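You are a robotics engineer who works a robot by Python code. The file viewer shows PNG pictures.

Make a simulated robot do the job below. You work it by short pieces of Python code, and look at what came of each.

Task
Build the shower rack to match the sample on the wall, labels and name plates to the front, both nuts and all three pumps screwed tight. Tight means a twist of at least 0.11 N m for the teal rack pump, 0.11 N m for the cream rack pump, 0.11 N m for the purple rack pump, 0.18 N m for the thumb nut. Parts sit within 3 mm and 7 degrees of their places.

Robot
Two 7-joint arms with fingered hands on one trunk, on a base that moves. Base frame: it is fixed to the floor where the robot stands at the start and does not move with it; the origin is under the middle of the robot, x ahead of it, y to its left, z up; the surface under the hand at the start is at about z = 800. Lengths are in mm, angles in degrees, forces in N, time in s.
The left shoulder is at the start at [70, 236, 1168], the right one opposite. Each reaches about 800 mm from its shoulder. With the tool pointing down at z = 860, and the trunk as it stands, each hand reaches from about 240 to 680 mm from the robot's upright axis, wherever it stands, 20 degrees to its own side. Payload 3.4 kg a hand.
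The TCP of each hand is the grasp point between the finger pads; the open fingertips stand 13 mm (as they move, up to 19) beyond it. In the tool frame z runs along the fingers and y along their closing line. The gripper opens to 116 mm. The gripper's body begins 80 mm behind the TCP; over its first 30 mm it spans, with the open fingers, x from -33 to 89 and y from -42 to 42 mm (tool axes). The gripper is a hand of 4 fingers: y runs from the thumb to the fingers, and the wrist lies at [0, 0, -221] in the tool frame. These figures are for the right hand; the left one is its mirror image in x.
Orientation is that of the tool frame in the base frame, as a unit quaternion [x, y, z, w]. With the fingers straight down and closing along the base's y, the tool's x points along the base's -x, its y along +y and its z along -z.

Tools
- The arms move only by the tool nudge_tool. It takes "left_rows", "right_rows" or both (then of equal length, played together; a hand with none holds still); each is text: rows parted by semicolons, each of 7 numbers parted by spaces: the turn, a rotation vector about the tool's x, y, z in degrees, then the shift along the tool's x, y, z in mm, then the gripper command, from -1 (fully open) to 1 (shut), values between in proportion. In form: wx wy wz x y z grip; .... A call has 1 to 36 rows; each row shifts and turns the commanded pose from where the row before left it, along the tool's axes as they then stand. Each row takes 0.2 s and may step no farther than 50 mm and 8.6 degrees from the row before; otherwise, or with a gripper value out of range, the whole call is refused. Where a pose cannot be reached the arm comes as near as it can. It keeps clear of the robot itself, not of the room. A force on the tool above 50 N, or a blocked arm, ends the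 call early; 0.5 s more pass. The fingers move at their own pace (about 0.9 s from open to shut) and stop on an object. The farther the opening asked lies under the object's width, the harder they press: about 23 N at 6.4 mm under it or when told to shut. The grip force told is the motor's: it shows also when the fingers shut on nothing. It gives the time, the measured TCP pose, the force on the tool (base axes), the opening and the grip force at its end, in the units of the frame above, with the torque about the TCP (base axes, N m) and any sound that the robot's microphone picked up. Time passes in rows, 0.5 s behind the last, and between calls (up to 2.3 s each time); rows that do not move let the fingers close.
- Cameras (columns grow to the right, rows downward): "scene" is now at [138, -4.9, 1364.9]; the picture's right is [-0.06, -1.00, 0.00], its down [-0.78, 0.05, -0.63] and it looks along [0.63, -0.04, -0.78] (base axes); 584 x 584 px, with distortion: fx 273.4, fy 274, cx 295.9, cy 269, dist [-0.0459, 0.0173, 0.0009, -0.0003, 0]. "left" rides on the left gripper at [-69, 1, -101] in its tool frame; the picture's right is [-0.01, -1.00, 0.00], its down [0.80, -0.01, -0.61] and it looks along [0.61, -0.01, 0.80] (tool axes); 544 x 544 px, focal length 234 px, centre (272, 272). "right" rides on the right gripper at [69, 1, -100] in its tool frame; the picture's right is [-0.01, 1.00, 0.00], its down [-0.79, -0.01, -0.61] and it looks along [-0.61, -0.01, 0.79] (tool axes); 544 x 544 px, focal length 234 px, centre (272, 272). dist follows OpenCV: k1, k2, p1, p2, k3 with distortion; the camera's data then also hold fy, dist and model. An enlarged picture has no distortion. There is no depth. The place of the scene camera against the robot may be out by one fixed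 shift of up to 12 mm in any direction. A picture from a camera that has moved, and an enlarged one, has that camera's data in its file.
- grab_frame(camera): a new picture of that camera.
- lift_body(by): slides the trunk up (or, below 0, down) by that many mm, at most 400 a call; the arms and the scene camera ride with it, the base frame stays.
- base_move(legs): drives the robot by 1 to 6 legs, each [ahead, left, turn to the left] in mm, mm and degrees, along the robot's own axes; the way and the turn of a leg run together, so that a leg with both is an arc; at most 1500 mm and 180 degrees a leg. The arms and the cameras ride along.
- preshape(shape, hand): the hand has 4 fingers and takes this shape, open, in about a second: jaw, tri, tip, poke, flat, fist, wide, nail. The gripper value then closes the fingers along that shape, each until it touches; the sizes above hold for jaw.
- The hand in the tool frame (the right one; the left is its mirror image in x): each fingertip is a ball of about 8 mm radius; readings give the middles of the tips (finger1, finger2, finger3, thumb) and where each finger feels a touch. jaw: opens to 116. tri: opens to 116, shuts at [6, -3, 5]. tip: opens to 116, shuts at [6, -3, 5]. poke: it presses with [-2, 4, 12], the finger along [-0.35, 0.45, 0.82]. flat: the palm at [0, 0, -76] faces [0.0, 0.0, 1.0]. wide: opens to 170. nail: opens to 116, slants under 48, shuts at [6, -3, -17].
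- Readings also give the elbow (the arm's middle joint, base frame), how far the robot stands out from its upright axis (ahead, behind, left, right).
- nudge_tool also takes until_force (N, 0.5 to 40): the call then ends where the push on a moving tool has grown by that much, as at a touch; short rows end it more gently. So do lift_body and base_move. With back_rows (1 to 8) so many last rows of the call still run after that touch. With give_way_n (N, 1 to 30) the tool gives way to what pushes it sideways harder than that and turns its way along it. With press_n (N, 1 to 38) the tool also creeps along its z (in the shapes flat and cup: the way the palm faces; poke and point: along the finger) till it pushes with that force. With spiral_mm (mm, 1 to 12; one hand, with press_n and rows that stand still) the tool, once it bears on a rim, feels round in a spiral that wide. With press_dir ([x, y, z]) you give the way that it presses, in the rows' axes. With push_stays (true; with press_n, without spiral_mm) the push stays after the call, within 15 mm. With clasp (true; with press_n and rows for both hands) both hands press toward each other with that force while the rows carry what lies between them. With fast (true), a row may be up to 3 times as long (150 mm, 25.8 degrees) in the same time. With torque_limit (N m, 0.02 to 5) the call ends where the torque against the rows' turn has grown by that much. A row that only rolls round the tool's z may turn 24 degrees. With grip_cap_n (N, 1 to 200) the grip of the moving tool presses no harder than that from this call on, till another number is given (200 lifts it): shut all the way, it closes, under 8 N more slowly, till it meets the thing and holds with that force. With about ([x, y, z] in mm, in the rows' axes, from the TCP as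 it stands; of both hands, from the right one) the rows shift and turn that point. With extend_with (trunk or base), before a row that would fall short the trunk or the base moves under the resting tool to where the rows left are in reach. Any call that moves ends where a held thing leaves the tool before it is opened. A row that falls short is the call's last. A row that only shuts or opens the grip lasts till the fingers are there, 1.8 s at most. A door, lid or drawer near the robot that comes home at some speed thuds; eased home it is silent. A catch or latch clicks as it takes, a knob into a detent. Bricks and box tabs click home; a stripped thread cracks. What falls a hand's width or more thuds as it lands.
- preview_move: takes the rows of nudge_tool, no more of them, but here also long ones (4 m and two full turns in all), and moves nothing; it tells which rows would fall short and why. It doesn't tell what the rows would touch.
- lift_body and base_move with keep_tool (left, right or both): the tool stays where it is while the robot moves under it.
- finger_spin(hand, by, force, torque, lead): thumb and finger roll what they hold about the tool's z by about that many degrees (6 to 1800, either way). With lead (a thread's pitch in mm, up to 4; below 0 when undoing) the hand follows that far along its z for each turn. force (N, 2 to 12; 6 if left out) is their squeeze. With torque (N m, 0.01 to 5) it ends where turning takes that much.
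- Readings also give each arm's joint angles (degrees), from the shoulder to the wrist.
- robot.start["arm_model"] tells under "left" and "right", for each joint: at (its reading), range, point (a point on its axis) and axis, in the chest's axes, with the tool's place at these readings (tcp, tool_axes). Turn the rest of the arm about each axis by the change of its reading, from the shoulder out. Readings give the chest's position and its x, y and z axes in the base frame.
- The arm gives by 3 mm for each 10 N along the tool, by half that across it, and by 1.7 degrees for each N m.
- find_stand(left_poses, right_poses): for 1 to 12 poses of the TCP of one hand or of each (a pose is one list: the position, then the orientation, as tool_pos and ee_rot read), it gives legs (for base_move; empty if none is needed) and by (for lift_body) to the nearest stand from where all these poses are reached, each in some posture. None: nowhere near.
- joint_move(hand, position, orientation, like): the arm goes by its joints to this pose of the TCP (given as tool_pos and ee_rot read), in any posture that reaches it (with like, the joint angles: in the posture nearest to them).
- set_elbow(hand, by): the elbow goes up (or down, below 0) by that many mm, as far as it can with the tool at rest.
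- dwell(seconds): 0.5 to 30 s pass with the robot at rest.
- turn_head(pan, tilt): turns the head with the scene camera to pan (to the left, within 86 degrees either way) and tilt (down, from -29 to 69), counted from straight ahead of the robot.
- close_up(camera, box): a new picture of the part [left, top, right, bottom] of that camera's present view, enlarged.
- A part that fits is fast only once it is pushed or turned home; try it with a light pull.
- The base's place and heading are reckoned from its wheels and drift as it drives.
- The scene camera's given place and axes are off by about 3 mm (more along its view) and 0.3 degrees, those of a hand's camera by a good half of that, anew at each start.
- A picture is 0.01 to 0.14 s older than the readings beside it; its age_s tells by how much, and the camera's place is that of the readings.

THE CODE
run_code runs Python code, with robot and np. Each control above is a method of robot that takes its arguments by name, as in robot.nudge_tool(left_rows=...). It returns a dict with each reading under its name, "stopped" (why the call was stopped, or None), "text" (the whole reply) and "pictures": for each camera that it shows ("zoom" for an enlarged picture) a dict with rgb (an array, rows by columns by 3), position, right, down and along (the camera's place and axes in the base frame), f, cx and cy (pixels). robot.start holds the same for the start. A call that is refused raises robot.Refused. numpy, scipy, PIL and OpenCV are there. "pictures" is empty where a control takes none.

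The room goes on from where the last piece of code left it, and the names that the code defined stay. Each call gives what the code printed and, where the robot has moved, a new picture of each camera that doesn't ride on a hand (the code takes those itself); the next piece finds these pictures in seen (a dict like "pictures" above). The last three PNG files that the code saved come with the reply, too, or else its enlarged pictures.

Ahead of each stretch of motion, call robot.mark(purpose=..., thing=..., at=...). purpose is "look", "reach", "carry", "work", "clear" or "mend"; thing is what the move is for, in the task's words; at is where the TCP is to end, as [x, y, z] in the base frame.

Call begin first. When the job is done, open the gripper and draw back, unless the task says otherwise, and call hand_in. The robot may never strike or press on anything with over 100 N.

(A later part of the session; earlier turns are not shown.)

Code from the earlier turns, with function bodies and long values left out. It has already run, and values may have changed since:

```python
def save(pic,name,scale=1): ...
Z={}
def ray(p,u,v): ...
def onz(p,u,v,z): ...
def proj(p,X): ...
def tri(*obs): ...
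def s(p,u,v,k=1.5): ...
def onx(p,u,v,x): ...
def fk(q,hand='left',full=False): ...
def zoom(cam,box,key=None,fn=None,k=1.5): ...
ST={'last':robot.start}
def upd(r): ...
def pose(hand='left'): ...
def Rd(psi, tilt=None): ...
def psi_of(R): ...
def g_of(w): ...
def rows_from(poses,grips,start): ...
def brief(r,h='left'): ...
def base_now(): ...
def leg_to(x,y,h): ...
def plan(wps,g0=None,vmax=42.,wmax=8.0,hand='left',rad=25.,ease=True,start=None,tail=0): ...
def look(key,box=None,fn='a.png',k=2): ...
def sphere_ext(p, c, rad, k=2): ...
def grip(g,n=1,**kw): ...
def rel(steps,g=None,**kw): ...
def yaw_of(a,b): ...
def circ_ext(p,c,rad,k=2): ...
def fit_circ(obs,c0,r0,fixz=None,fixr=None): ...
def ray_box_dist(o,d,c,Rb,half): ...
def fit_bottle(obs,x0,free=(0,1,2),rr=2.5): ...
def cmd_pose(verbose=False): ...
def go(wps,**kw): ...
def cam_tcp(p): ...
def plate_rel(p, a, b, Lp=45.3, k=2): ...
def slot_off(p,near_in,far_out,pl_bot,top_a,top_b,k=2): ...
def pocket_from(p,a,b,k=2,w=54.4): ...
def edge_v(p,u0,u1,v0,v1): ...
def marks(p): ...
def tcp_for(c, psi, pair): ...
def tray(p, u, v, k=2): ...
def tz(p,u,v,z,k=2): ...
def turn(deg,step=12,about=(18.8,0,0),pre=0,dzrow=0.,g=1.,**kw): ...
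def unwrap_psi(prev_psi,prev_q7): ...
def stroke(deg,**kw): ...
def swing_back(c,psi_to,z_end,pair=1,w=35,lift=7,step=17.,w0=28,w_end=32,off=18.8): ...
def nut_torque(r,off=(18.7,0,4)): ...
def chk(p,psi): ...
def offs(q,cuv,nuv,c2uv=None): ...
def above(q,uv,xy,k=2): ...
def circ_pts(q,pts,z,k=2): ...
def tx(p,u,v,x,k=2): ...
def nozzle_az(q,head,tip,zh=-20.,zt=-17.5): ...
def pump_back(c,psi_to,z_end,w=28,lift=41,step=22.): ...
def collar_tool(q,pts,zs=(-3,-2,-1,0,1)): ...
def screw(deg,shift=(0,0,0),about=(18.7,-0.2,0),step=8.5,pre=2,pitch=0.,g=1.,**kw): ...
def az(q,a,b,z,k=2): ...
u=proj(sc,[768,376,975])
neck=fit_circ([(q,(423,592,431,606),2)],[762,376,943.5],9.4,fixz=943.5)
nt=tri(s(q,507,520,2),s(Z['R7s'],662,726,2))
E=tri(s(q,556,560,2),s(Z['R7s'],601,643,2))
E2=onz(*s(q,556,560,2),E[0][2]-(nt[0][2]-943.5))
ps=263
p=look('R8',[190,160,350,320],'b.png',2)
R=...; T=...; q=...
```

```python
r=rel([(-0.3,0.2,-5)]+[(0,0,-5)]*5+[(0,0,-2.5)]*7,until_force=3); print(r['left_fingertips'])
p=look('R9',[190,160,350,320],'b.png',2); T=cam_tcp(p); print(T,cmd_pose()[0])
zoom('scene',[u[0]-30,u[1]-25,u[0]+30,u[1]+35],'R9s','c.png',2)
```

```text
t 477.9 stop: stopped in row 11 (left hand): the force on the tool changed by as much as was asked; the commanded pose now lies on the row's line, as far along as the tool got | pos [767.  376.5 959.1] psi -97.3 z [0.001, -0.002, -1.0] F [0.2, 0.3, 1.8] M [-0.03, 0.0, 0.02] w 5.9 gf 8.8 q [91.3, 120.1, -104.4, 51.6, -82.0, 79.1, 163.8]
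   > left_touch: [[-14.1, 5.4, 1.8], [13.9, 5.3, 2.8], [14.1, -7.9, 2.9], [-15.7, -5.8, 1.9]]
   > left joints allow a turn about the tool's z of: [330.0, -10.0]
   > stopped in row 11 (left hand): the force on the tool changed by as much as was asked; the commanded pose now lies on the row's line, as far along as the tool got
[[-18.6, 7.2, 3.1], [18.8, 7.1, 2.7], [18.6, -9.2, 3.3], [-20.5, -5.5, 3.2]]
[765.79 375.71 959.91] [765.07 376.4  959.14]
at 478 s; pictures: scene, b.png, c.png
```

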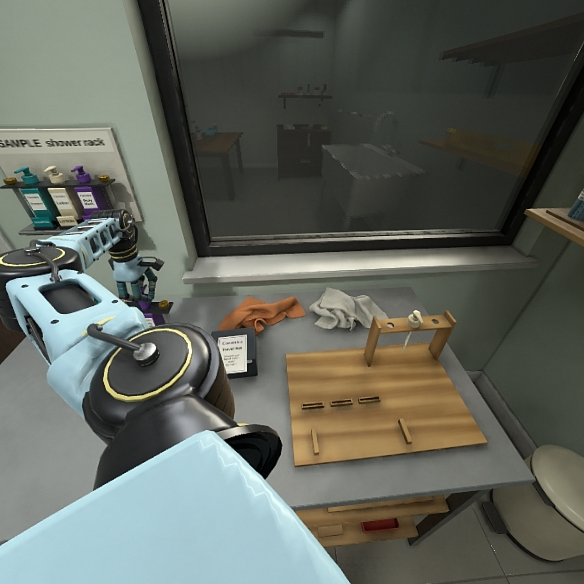

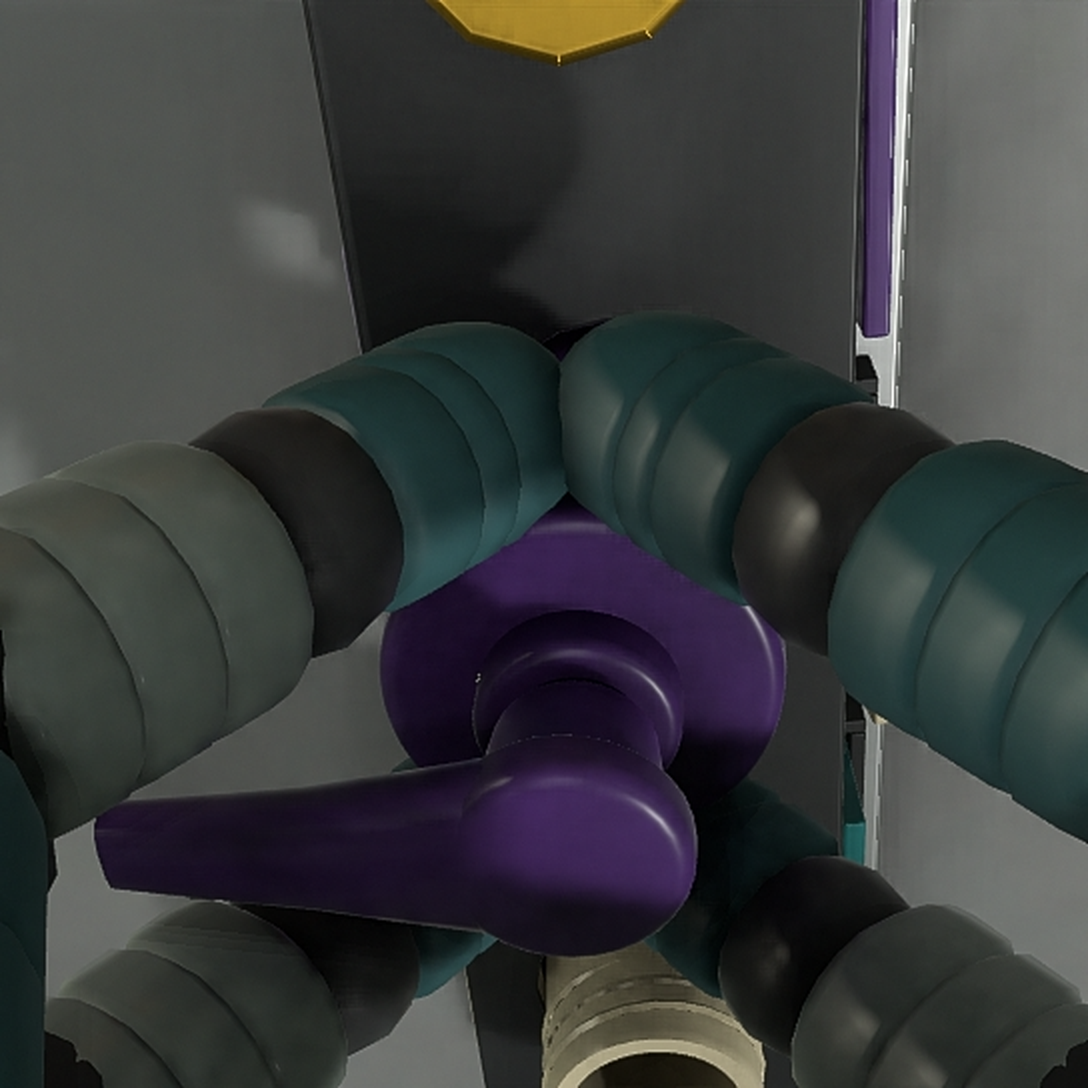

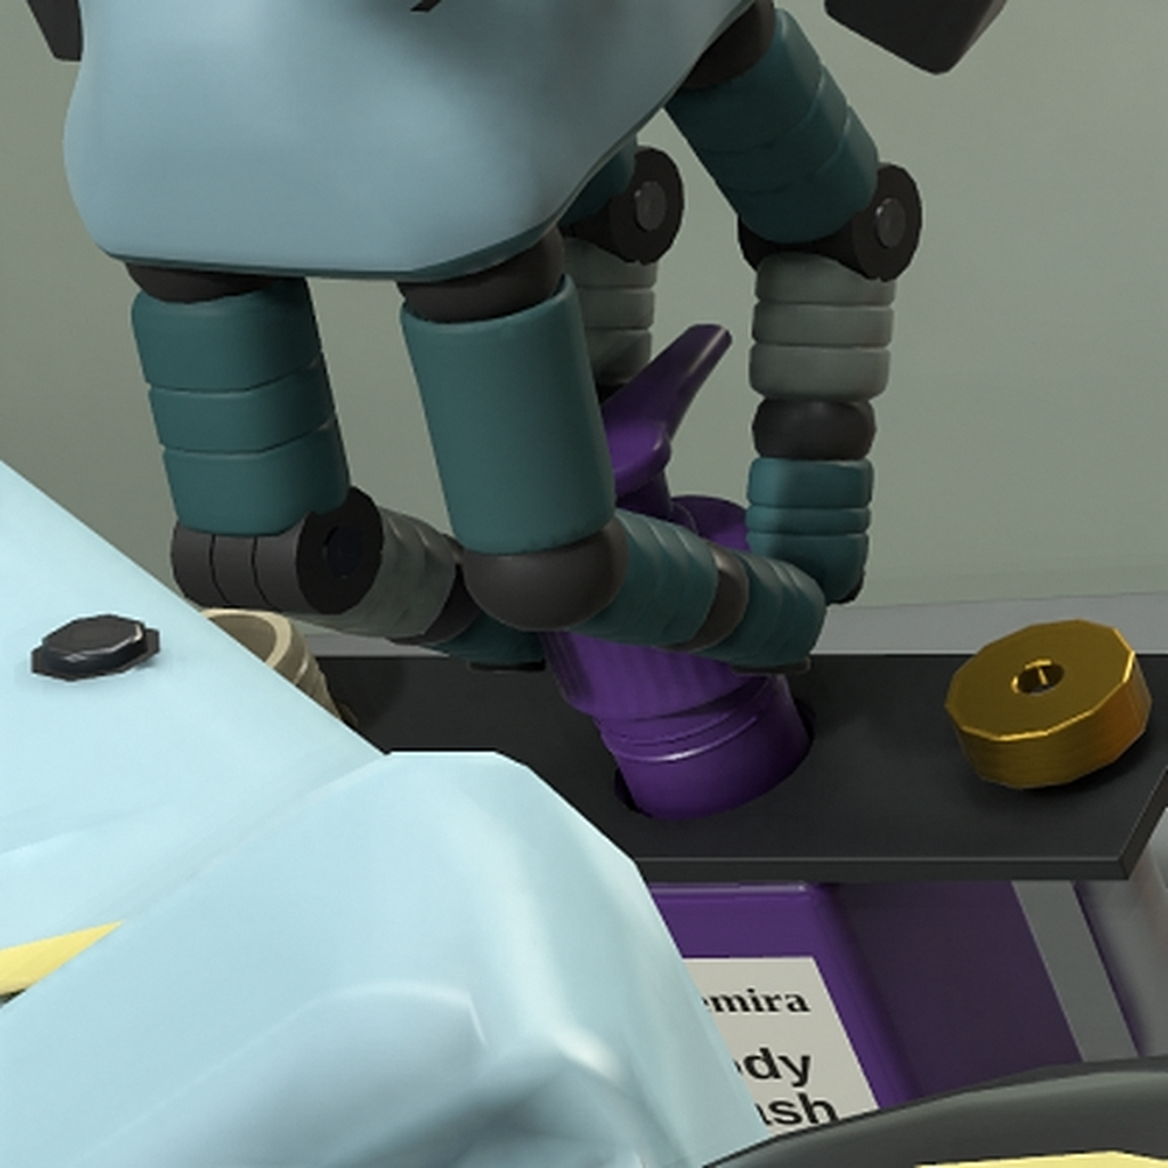

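```python
q7=Z['R7z']; n7=neck[0][:2]
nutv=onz(*s(q7,424,122,2),939.2)[:2]; e7=[onz(*s(q7,*a,2),926.)[:2] for a in ((640,30),(735,760))]
q9=Z['R9']; T=cam_tcp(q9); R=pose()[1]
nutv9=onz(*s(q9,558,64,2),939.2)[:2]; e9=[onz(*s(q9,*a,2),926.)[:2] for a in ((862,20),(855,320))]
def dist(e,P): 
    d=(e[1]-e[0])/np.linalg.norm(e[1]-e[0]); return float(np.cross(np.r_[d,0],np.r_[P-e[0],0])[2])
n9=n7+nutv9-nutv; print('neck by nut',n9,'edge dist',dist(e7,n7),dist(e9,n9))
print('tool',R.inv().apply(np.r_[n9-T[:2],0]))
collar_tool(Z['R9'],[(380,665),(388,720),(410,760),(390,612),(786,668),(776,725),(742,778),(768,610)],zs=(-2,-1,0))
print(tz(q9,578,843,-19.5))
```

```text
neck by nut [761.6  375.88] edge dist -22.377682566244456 -22.550657087171434
tool [-0.36 -4.18 -0.01]
-2 15.24 0.24 [-0.9  -1.34 -2.  ]
-1 15.4 0.24 [-0.21 -1.36 -1.  ]
0 15.55 0.25 [ 0.48 -1.39 -0.  ]
[  0.15  -0.8  -19.5 ]
at 478 s; pictures: none, as the robot has not moved
```

```python
rows=['0 0 0 0 -0.8 -1.2 1','0 0 0 -0.2 -1.2 0 1','0 0 0 0 0 1.5 1']+['0 0 0 0 0 2 1']*5
r=upd(robot.nudge_tool(left_rows='; '.join(rows),until_force=4)); brief(r)
p=look('R10',[190,160,350,320],'b.png',2); T=cam_tcp(p); print(T,cmd_pose()[0])
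zoom('scene',[u[0]-30,u[1]-25,u[0]+30,u[1]+35],'R10s','c.png',2)
```

```text
t 479.9 stop: None | pos [765.1 375.5 950.4] psi -97.3 z [0.003, -0.003, -1.0] F [-0.9, 0.3, 4.5] M [0.04, -0.04, 0.02] w 5.9 gf 9.0 q [92.1, 120.4, -106.4, 51.8, -81.5, 77.7, 163.6]
   > left_touch: [[-14.0, 4.9, 1.8], [13.8, 5.2, 2.4], [13.7, -8.5, 1.5], [-14.9, -6.8, 0.0]]
   > left joints allow a turn about the tool's z of: [330.0, -10.0]
[764.02 375.66 950.82] [763.1  376.34 948.81]
at 480 s; pictures: scene, b.png, c.png
```

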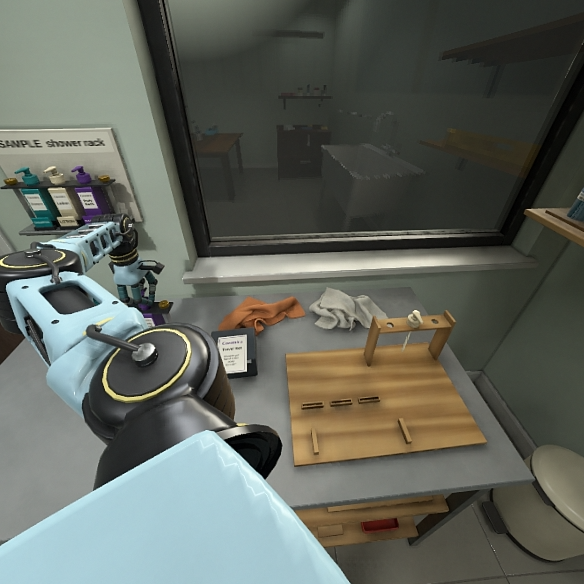

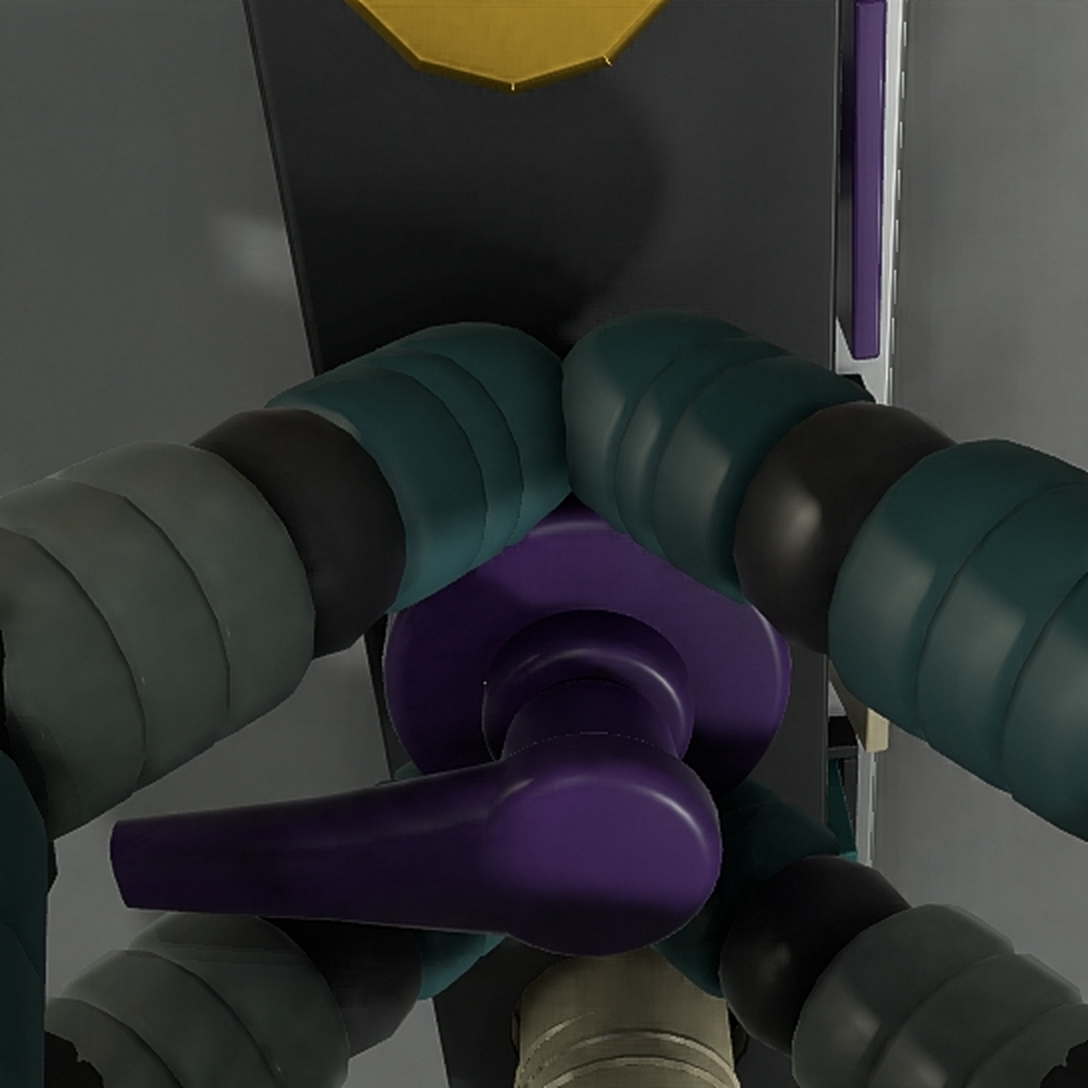

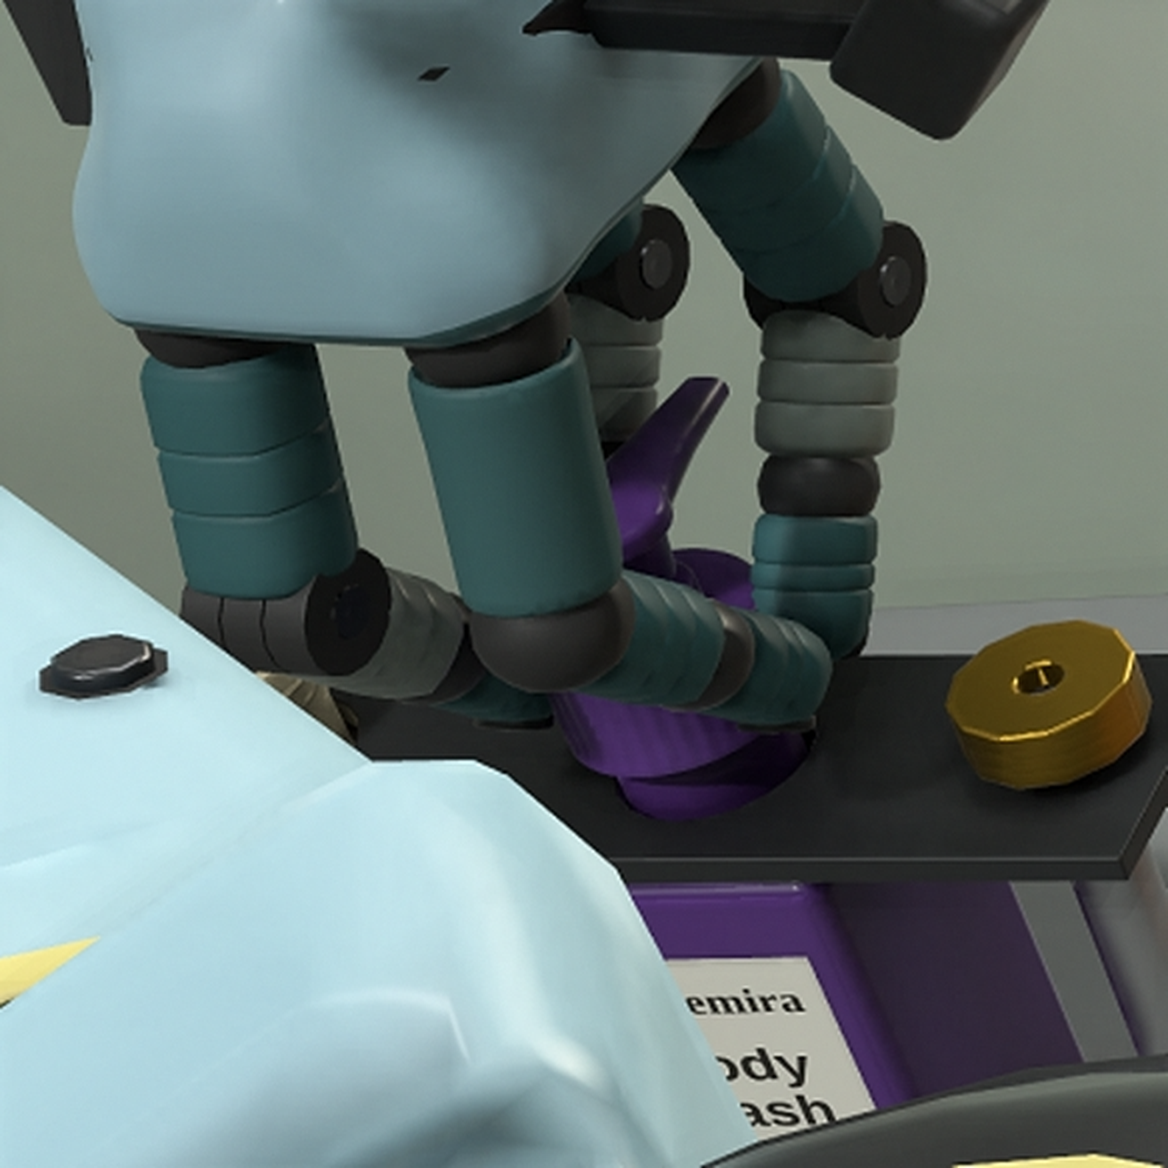

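```python
robot.mark(purpose='work',thing='purple rack pump',at=[762,377,947])
r=screw(305,about=(0,-1.6,0),step=8.5,pre=0,press_n=3,torque_limit=0.17)
p=look('R11',[190,160,350,320],'b.png',2); T=cam_tcp(p); print(T,cmd_pose()[0])
zoom('scene',[u[0]-30,u[1]-25,u[0]+30,u[1]+35],'R11s','c.png',2)
```

```text
t 487.7 stop: None | pos [763.4 377.6 947.7] psi -41.9 z [-0.003, 0.003, -1.0] F [0.3, -1.8, 2.3] M [-0.01, -0.01, 0.03] w 5.0 gf 10.0 q [89.0, 119.6, -107.8, 51.1, -77.8, 75.9, -141.8]
   > left_touch: [[-13.9, 4.8, 2.7], [13.8, 3.7, 3.5], [14.4, -6.6, 1.8], [-15.2, -5.8, 0.2]]
   > left joints allow a turn about the tool's z of: [30.0, -320.0]
psi -41.94336557206185 [[-18.6, 5.9, 3.4], [18.8, 7.1, 2.7], [18.6, -9.2, 3.3], [-20.5, -5.5, 3.2]]
[762.45 378.21 947.81] [763.26 378.33 946.5 ]
at 488 s; pictures: scene, b.png, c.png
```

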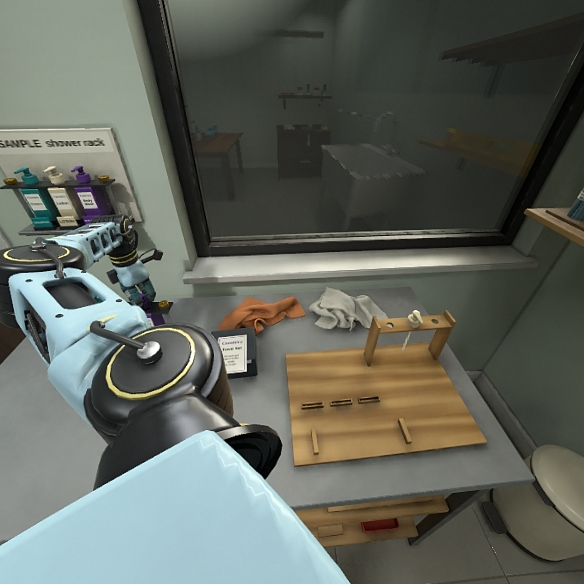

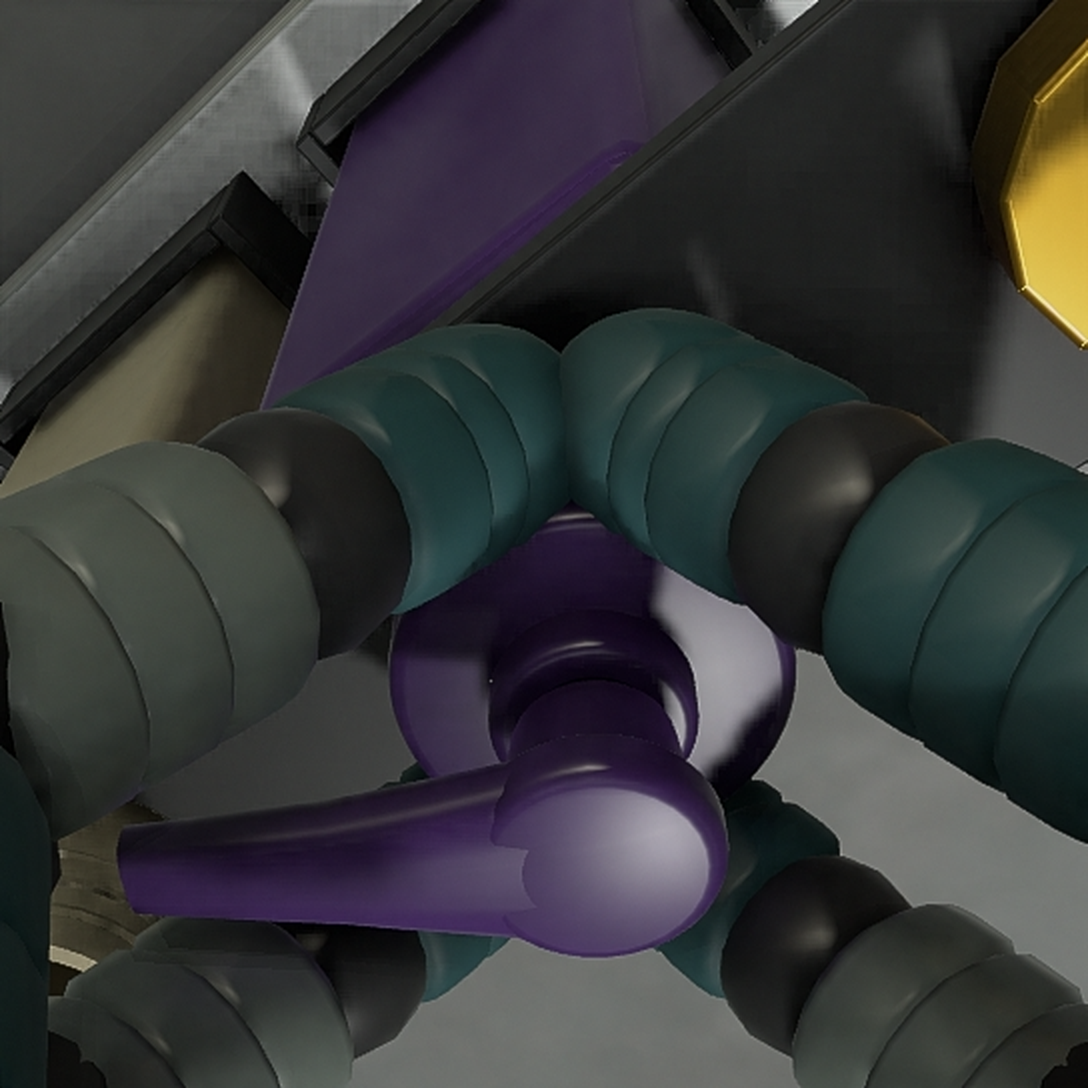

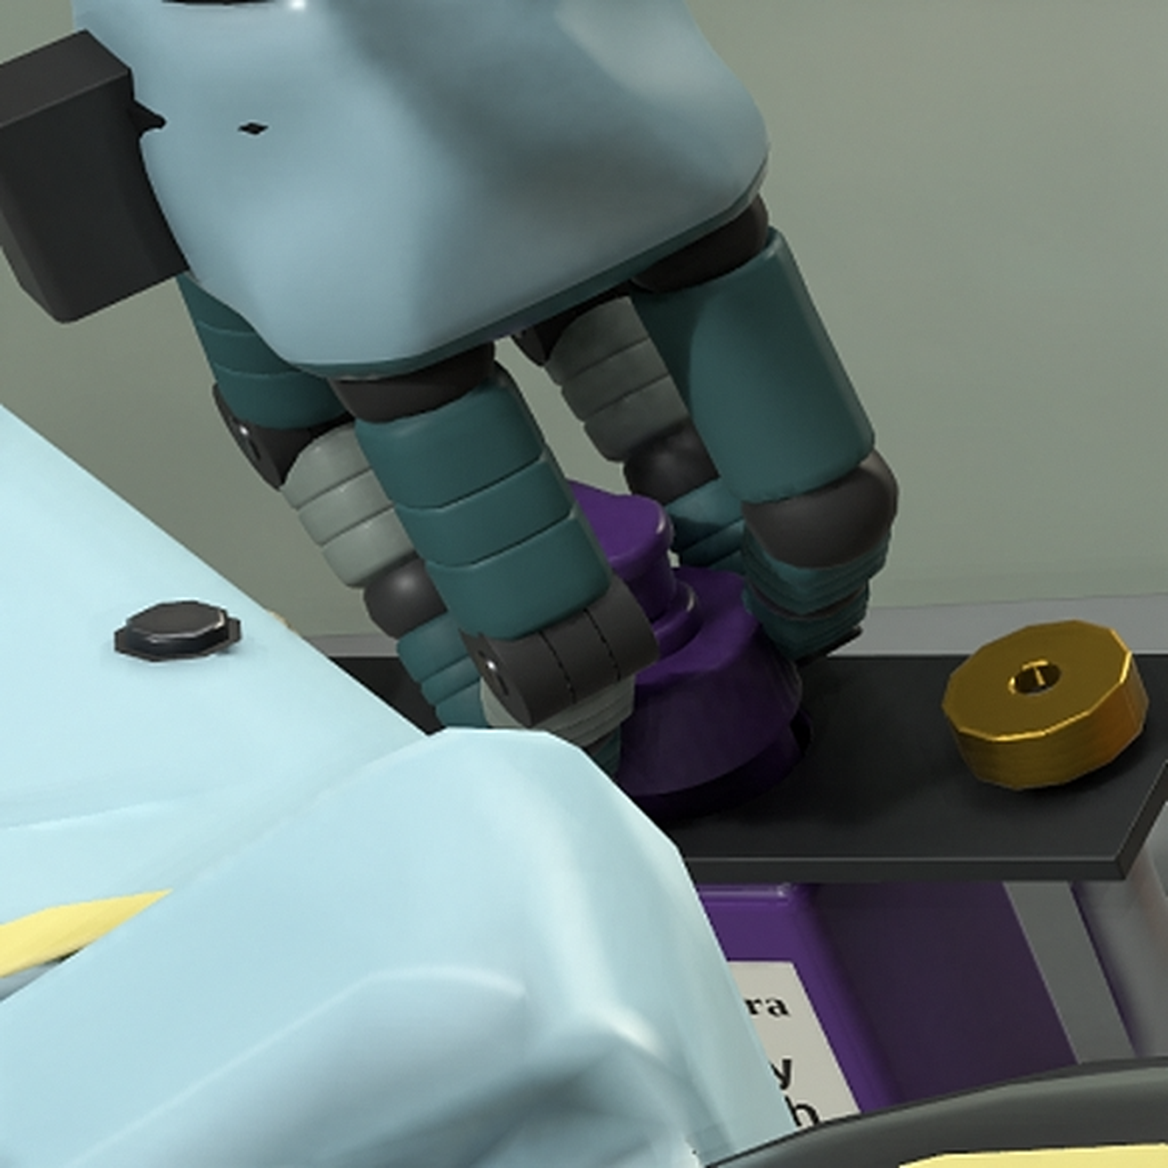

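```python
na=nozzle_az(Z['R11'],(608,846),(125,868),zh=-19.5,zt=-17); print(na)
Pc,Rc=cmd_pose(); cP=(Pc+Rc.apply([0,-2.2,0]))[:2]+[0.4,-0.8]; print(cP)
robot.mark(purpose='work',thing='purple rack pump',at=[cP[0],cP[1],945])
pump_back(cP,na+180,946.8,w=27)
p=look('R12',[190,160,350,320],'b.png',2); T=cam_tcp(p); print(T,cmd_pose()[0])
```

```text
[ -0.01  -2.76 -19.5 ] [  4.38  30.89 -17.  ]
55.51568079328486
[762.19 375.89]
t 493.5 stop: None | pos [761.4 376.  947.5] psi -124.5 z [0.001, 0.003, -1.0] F [0.5, -0.7, 0.3] M [-0.03, -0.01, 0.03] w 27.0 gf 0.0 q [69.3, 116.8, -109.7, 52.5, -57.2, 66.9, 132.9]
   > left joints allow a turn about the tool's z of: [310.0, -40.0]
[762.53 376.79 947.29] [762.43 375.7  946.43]
at 494 s; pictures: scene, b.png
```

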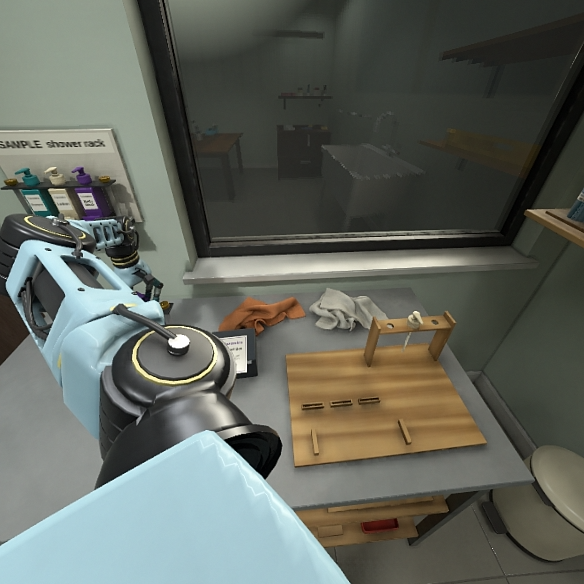

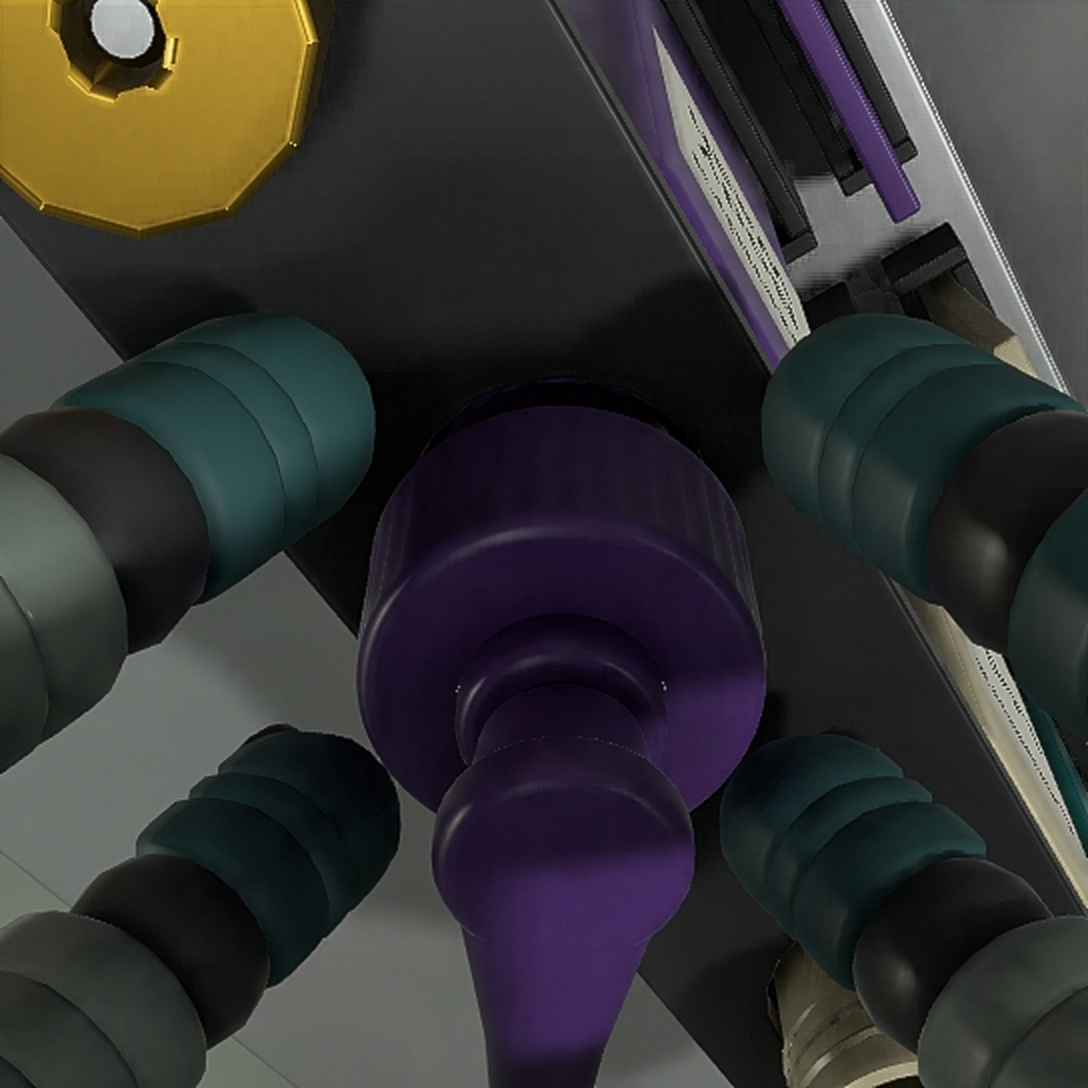

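```python
r=upd(robot.nudge_tool(left_rows='0 0 0 0 0 0.5 %.3f; 0 0 0 0 0 0 1; 0 0 0 0 0 0 1'%g_of(17),grip_cap_n=13)); ST['g']=1.; brief(r); print(r['left_fingertips'])
r=screw(215,about=(0,-0.8,0),step=8.3,pre=0,pitch=3.2,torque_limit=0.14)
p=look('R13f',None,'a.png',2); p=look('R13',[190,160,350,320],'b.png',2); T=cam_tcp(p); print(T,cmd_pose()[0])
```

```text
t 495.2 stop: None | pos [761.9 375.3 946.7] psi -124.5 z [0.002, 0.001, -1.0] F [-0.2, 0.1, -0.7] M [0.04, -0.04, 0.02] w 7.4 gf 8.8 q [69.0, 117.1, -109.4, 53.0, -57.3, 66.9, 133.1]
   > left_mean force: [0.04, 0.15, -0.07]
   > left_touch: [[-14.8, 6.9, 3.1], [12.4, 7.6, 2.6], [14.1, -6.1, 2.8], [-13.9, -4.9, 2.9]]
   > right_mean force: [0.38, -0.27, -0.15]
   > left joints allow a turn about the tool's z of: [310.0, -40.0]
[[-18.6, 10.3, 3.1], [18.7, 10.0, 3.6], [18.8, -10.0, 2.0], [-19.4, -6.7, 2.6]]
t 501.0 stop: None | pos [760.  377.5 945.1] psi 20.7 z [-0.002, -0.0, -1.0] F [1.5, -0.5, -0.6] M [-0.01, -0.06, 0.01] w 3.6 gf 9.0 q [84.1, 119.5, -108.2, 52.5, -73.0, 73.6, -79.0]
   > left_touch: [[-14.1, 6.4, 3.0], [14.1, 5.5, 3.2], [13.0, -8.4, 4.2], [-15.0, -3.7, 1.9]]
   > left joints allow a turn about the tool's z of: [90.0, -260.0]
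psi 20.732665476774088 [[-19.1, 9.0, 2.7], [19.3, 7.0, 3.0], [18.8, -8.5, 4.5], [-19.5, -5.7, 2.9]]
[762.18 376.33 944.14] [761.55 377.01 943.64]
at 501 s; pictures: scene, a.png, b.png
```

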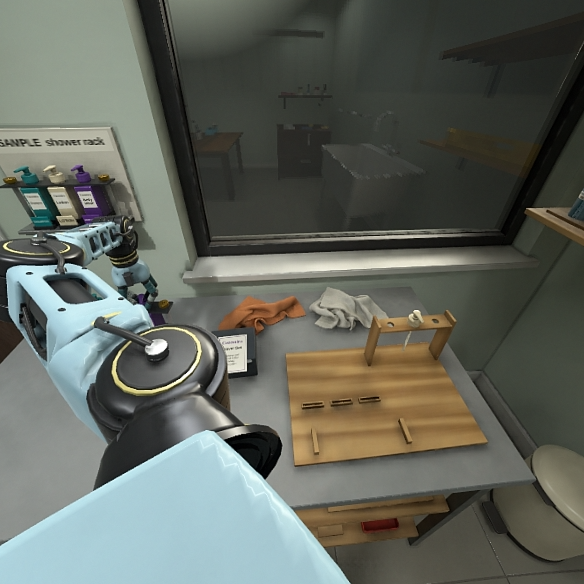

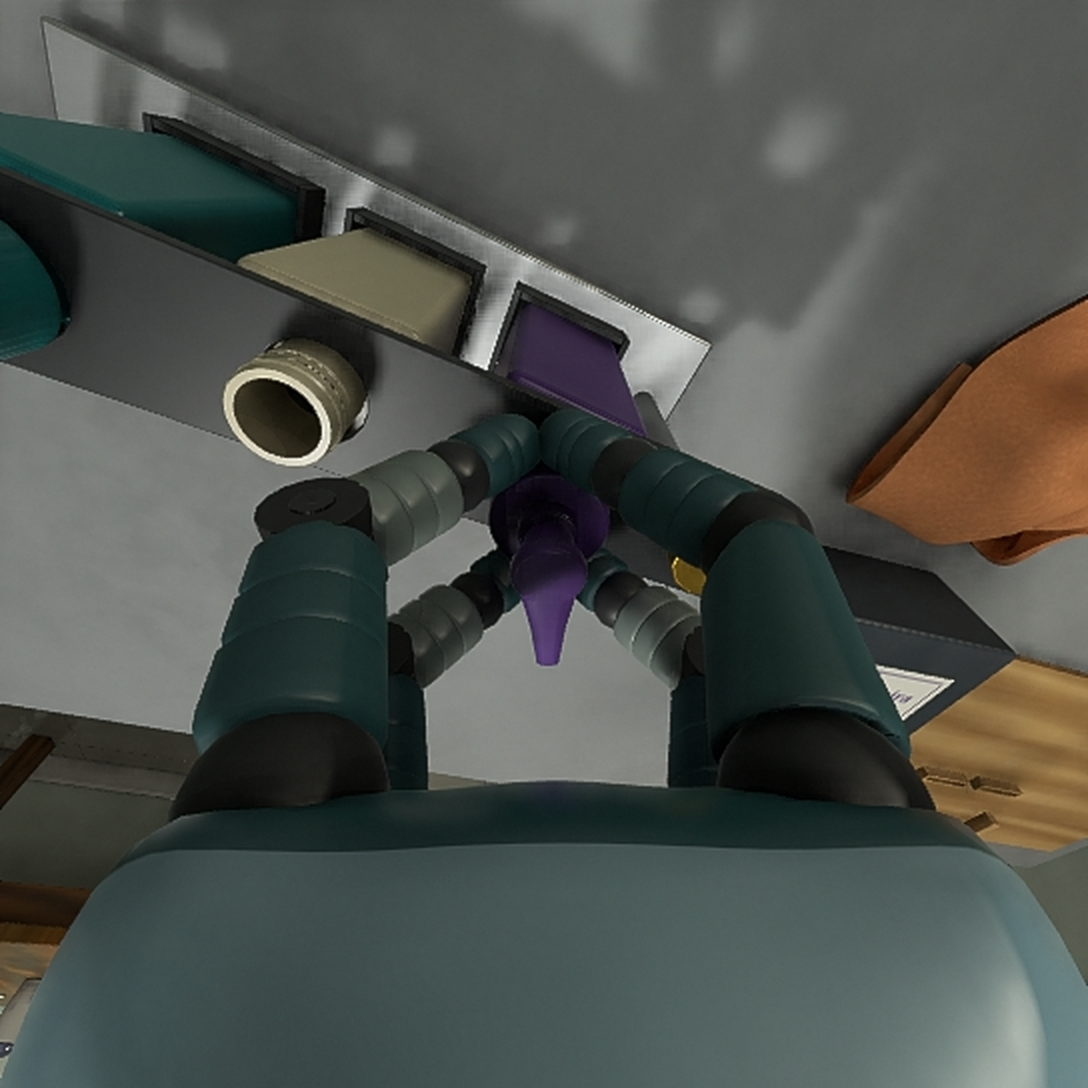

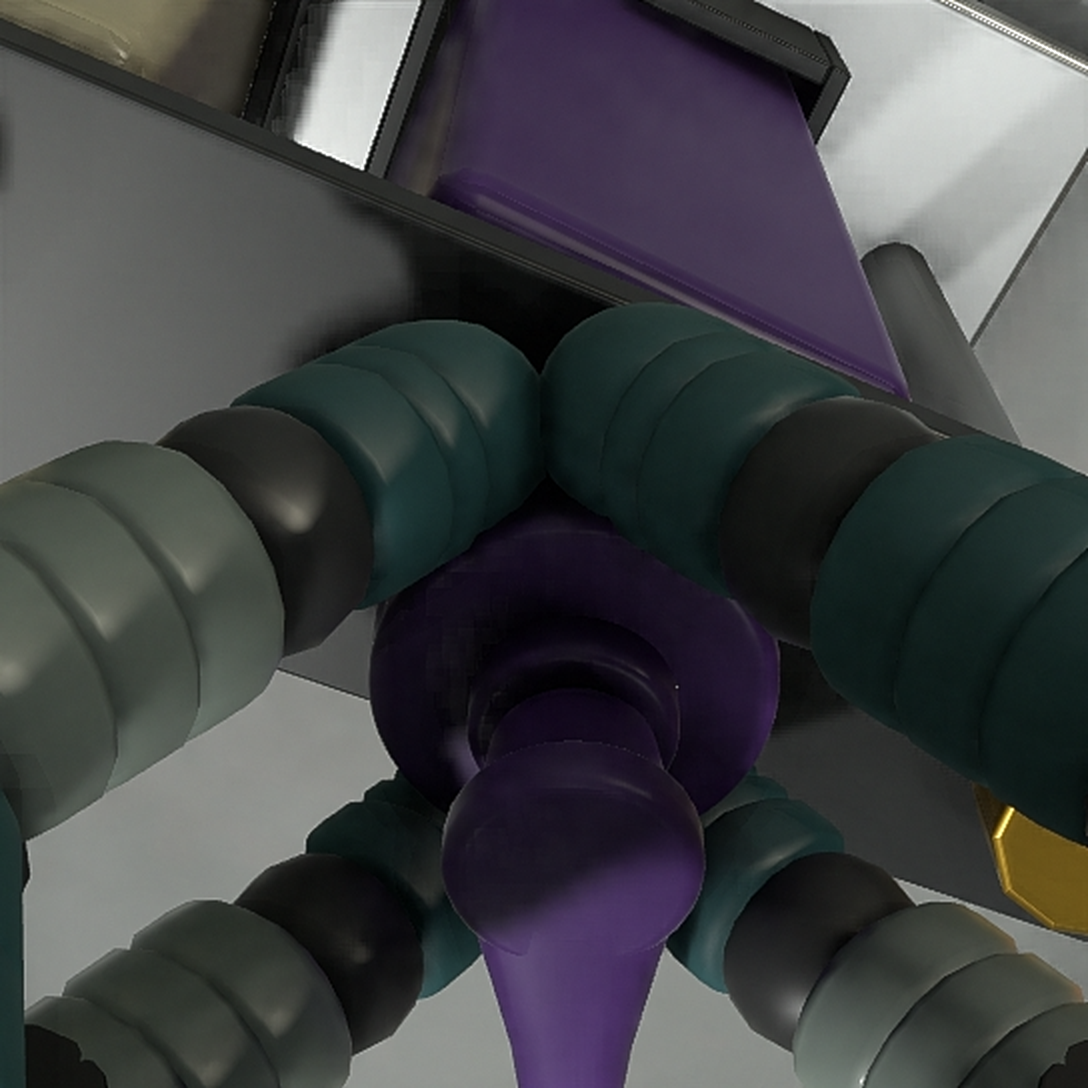

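```python
LOG=[]
def creep(deg,about=(0,-0.9,0),g=1.):
    n=max(1,int(round(deg/3)))
    r=upd(robot.nudge_tool(left_rows='; '.join(['0 0 %.3f 0 0 %.4f %.4f'%(deg/n,3.2*deg/n/360,g)]*n),about=list(about),torque_limit=0.2)); ST['psi']-=deg
    q=look('tmp',[225,250,325,350],None); LOG.append(q)
    tq=nut_torque(r,about); print('psi %.1f'%psi_of(pose()[1]),'torque %.3f'%tq,r['stopped'],r['left_force'],r['left_finger_force'],[l for l in r['text'].split('\n') if 'sound' in l or 'crack' in l]); return tq
tq=creep(14)
for i in range(8):
    if tq>0.14 or ST['last']['stopped']: break
    tq=creep(6 if tq<0.07 else 3)
save(LOG[-1],'a.png',2); p=look('R14',[190,160,350,320],'b.png',2)
```

```text
psi 6.5 torque 0.141 None [-0.7, 0.3, 0.3] 12.7 []
at 503 s; pictures: scene, a.png, b.png
```

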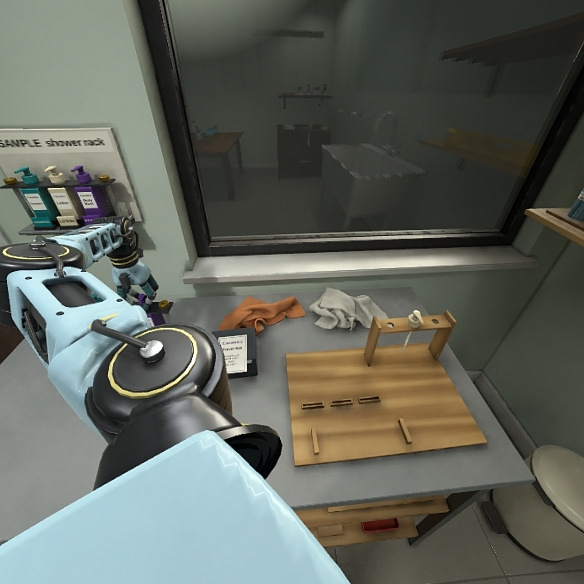

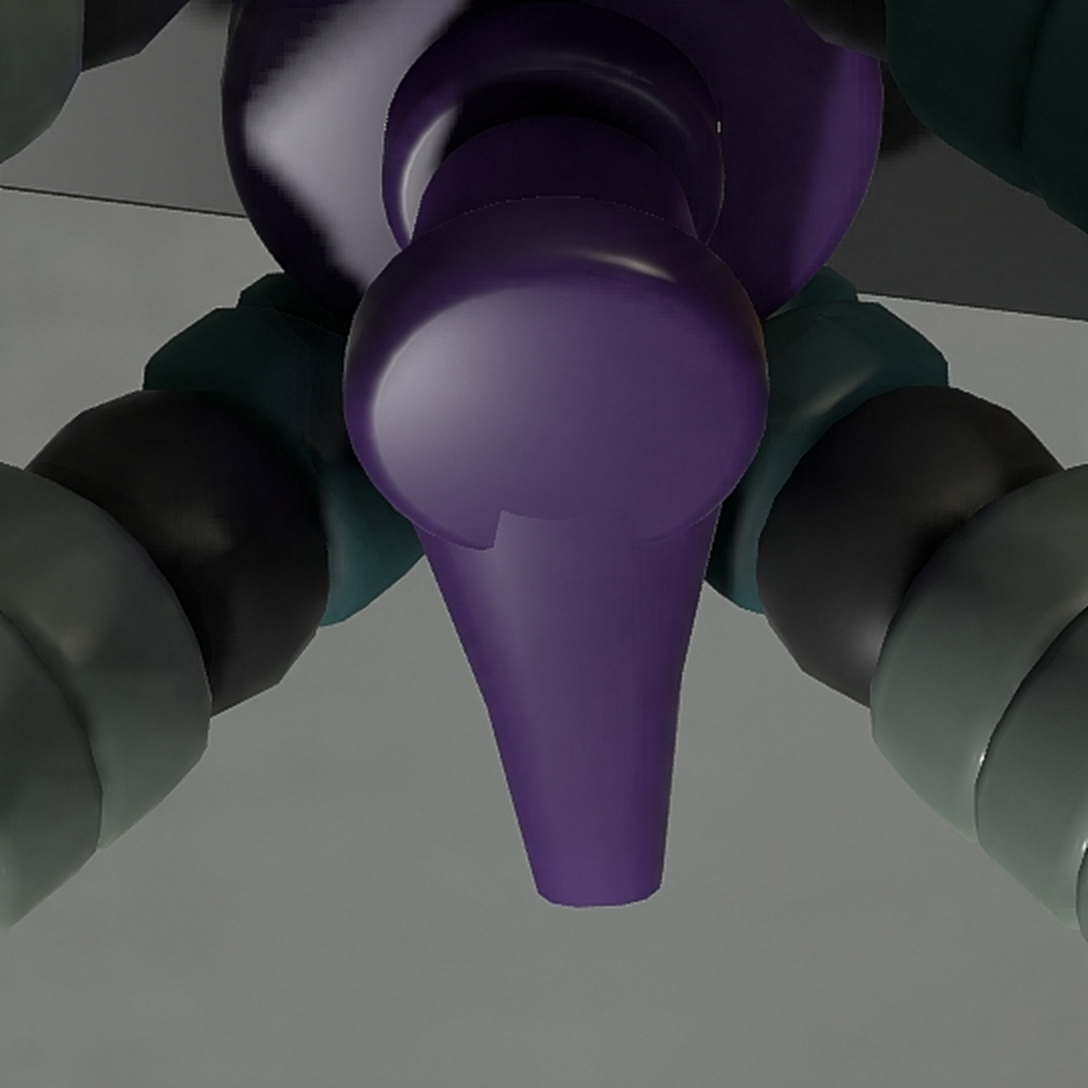

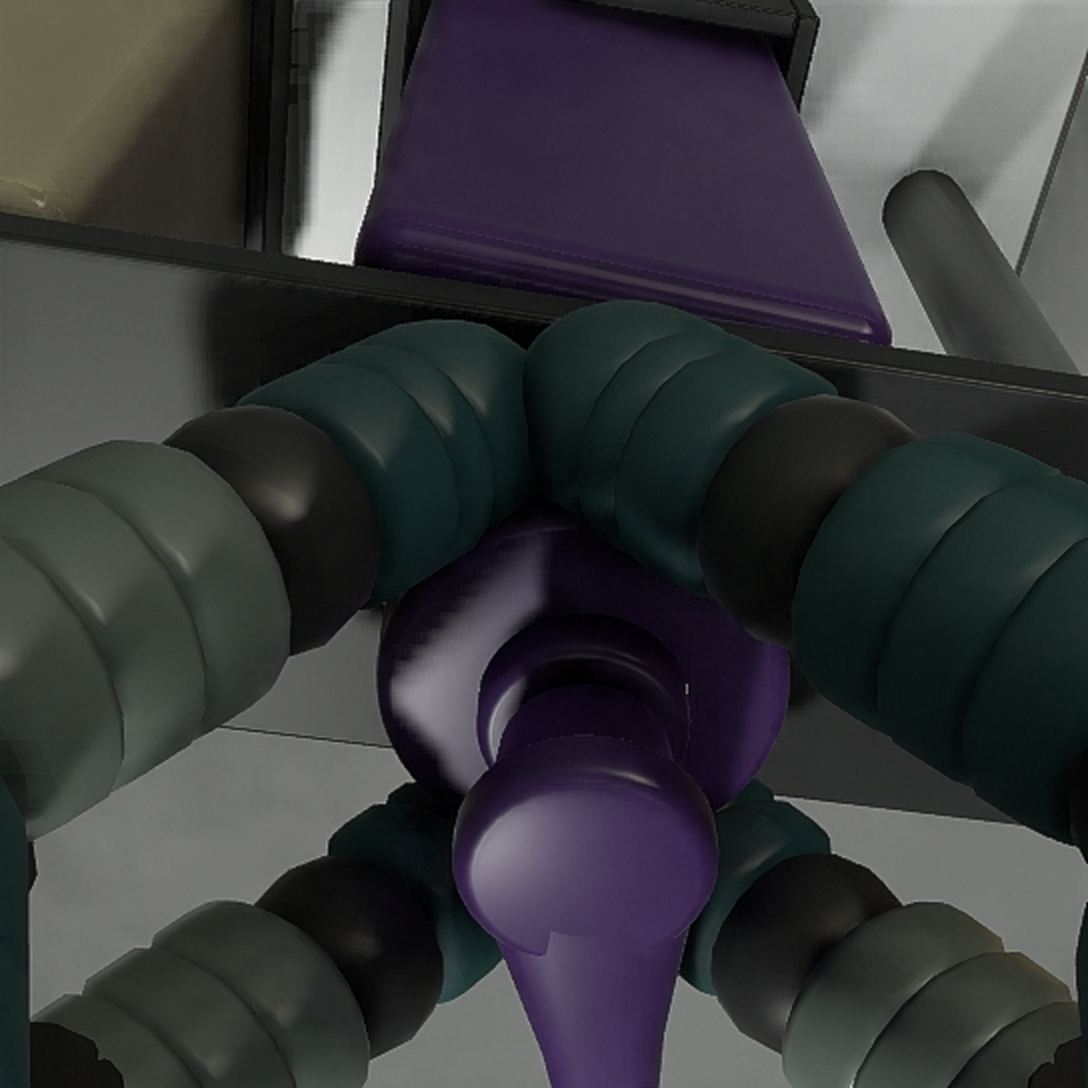

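```python
print(nozzle_az(LOG[-1],(556,400),(600,890),zh=-20,zt=-17.5))
tq=creep(4,about=(0,-1.5,0))
save(LOG[-1],'a.png',2); p=look('R15',[190,160,350,320],'b.png',2); brief(ST['last'])
```

```text
[  1.27  -1.61 -20.  ] [ 36.7   -4.56 -17.5 ]
-168.71563012328966
psi 2.7 torque 0.133 None [-1.7, -0.5, 0.0] 13.8 []
t 503.5 stop: None | pos [762.4 377.1 943.1] psi 2.7 z [-0.002, 0.002, -1.0] F [-1.7, -0.5, 0.0] M [0.03, 0.03, 0.13] w 2.5 gf 13.8 q [87.2, 119.5, -108.6, 51.9, -75.7, 74.4, -96.8]
   > left_touch: [[-14.6, 6.3, 2.5], [13.5, 2.7, 2.5], [13.9, -4.7, 2.8], [-16.2, -3.1, -0.2]]
   > left joints allow a turn about the tool's z of: [70.0, -280.0]
at 504 s; pictures: scene, a.png, b.png
```

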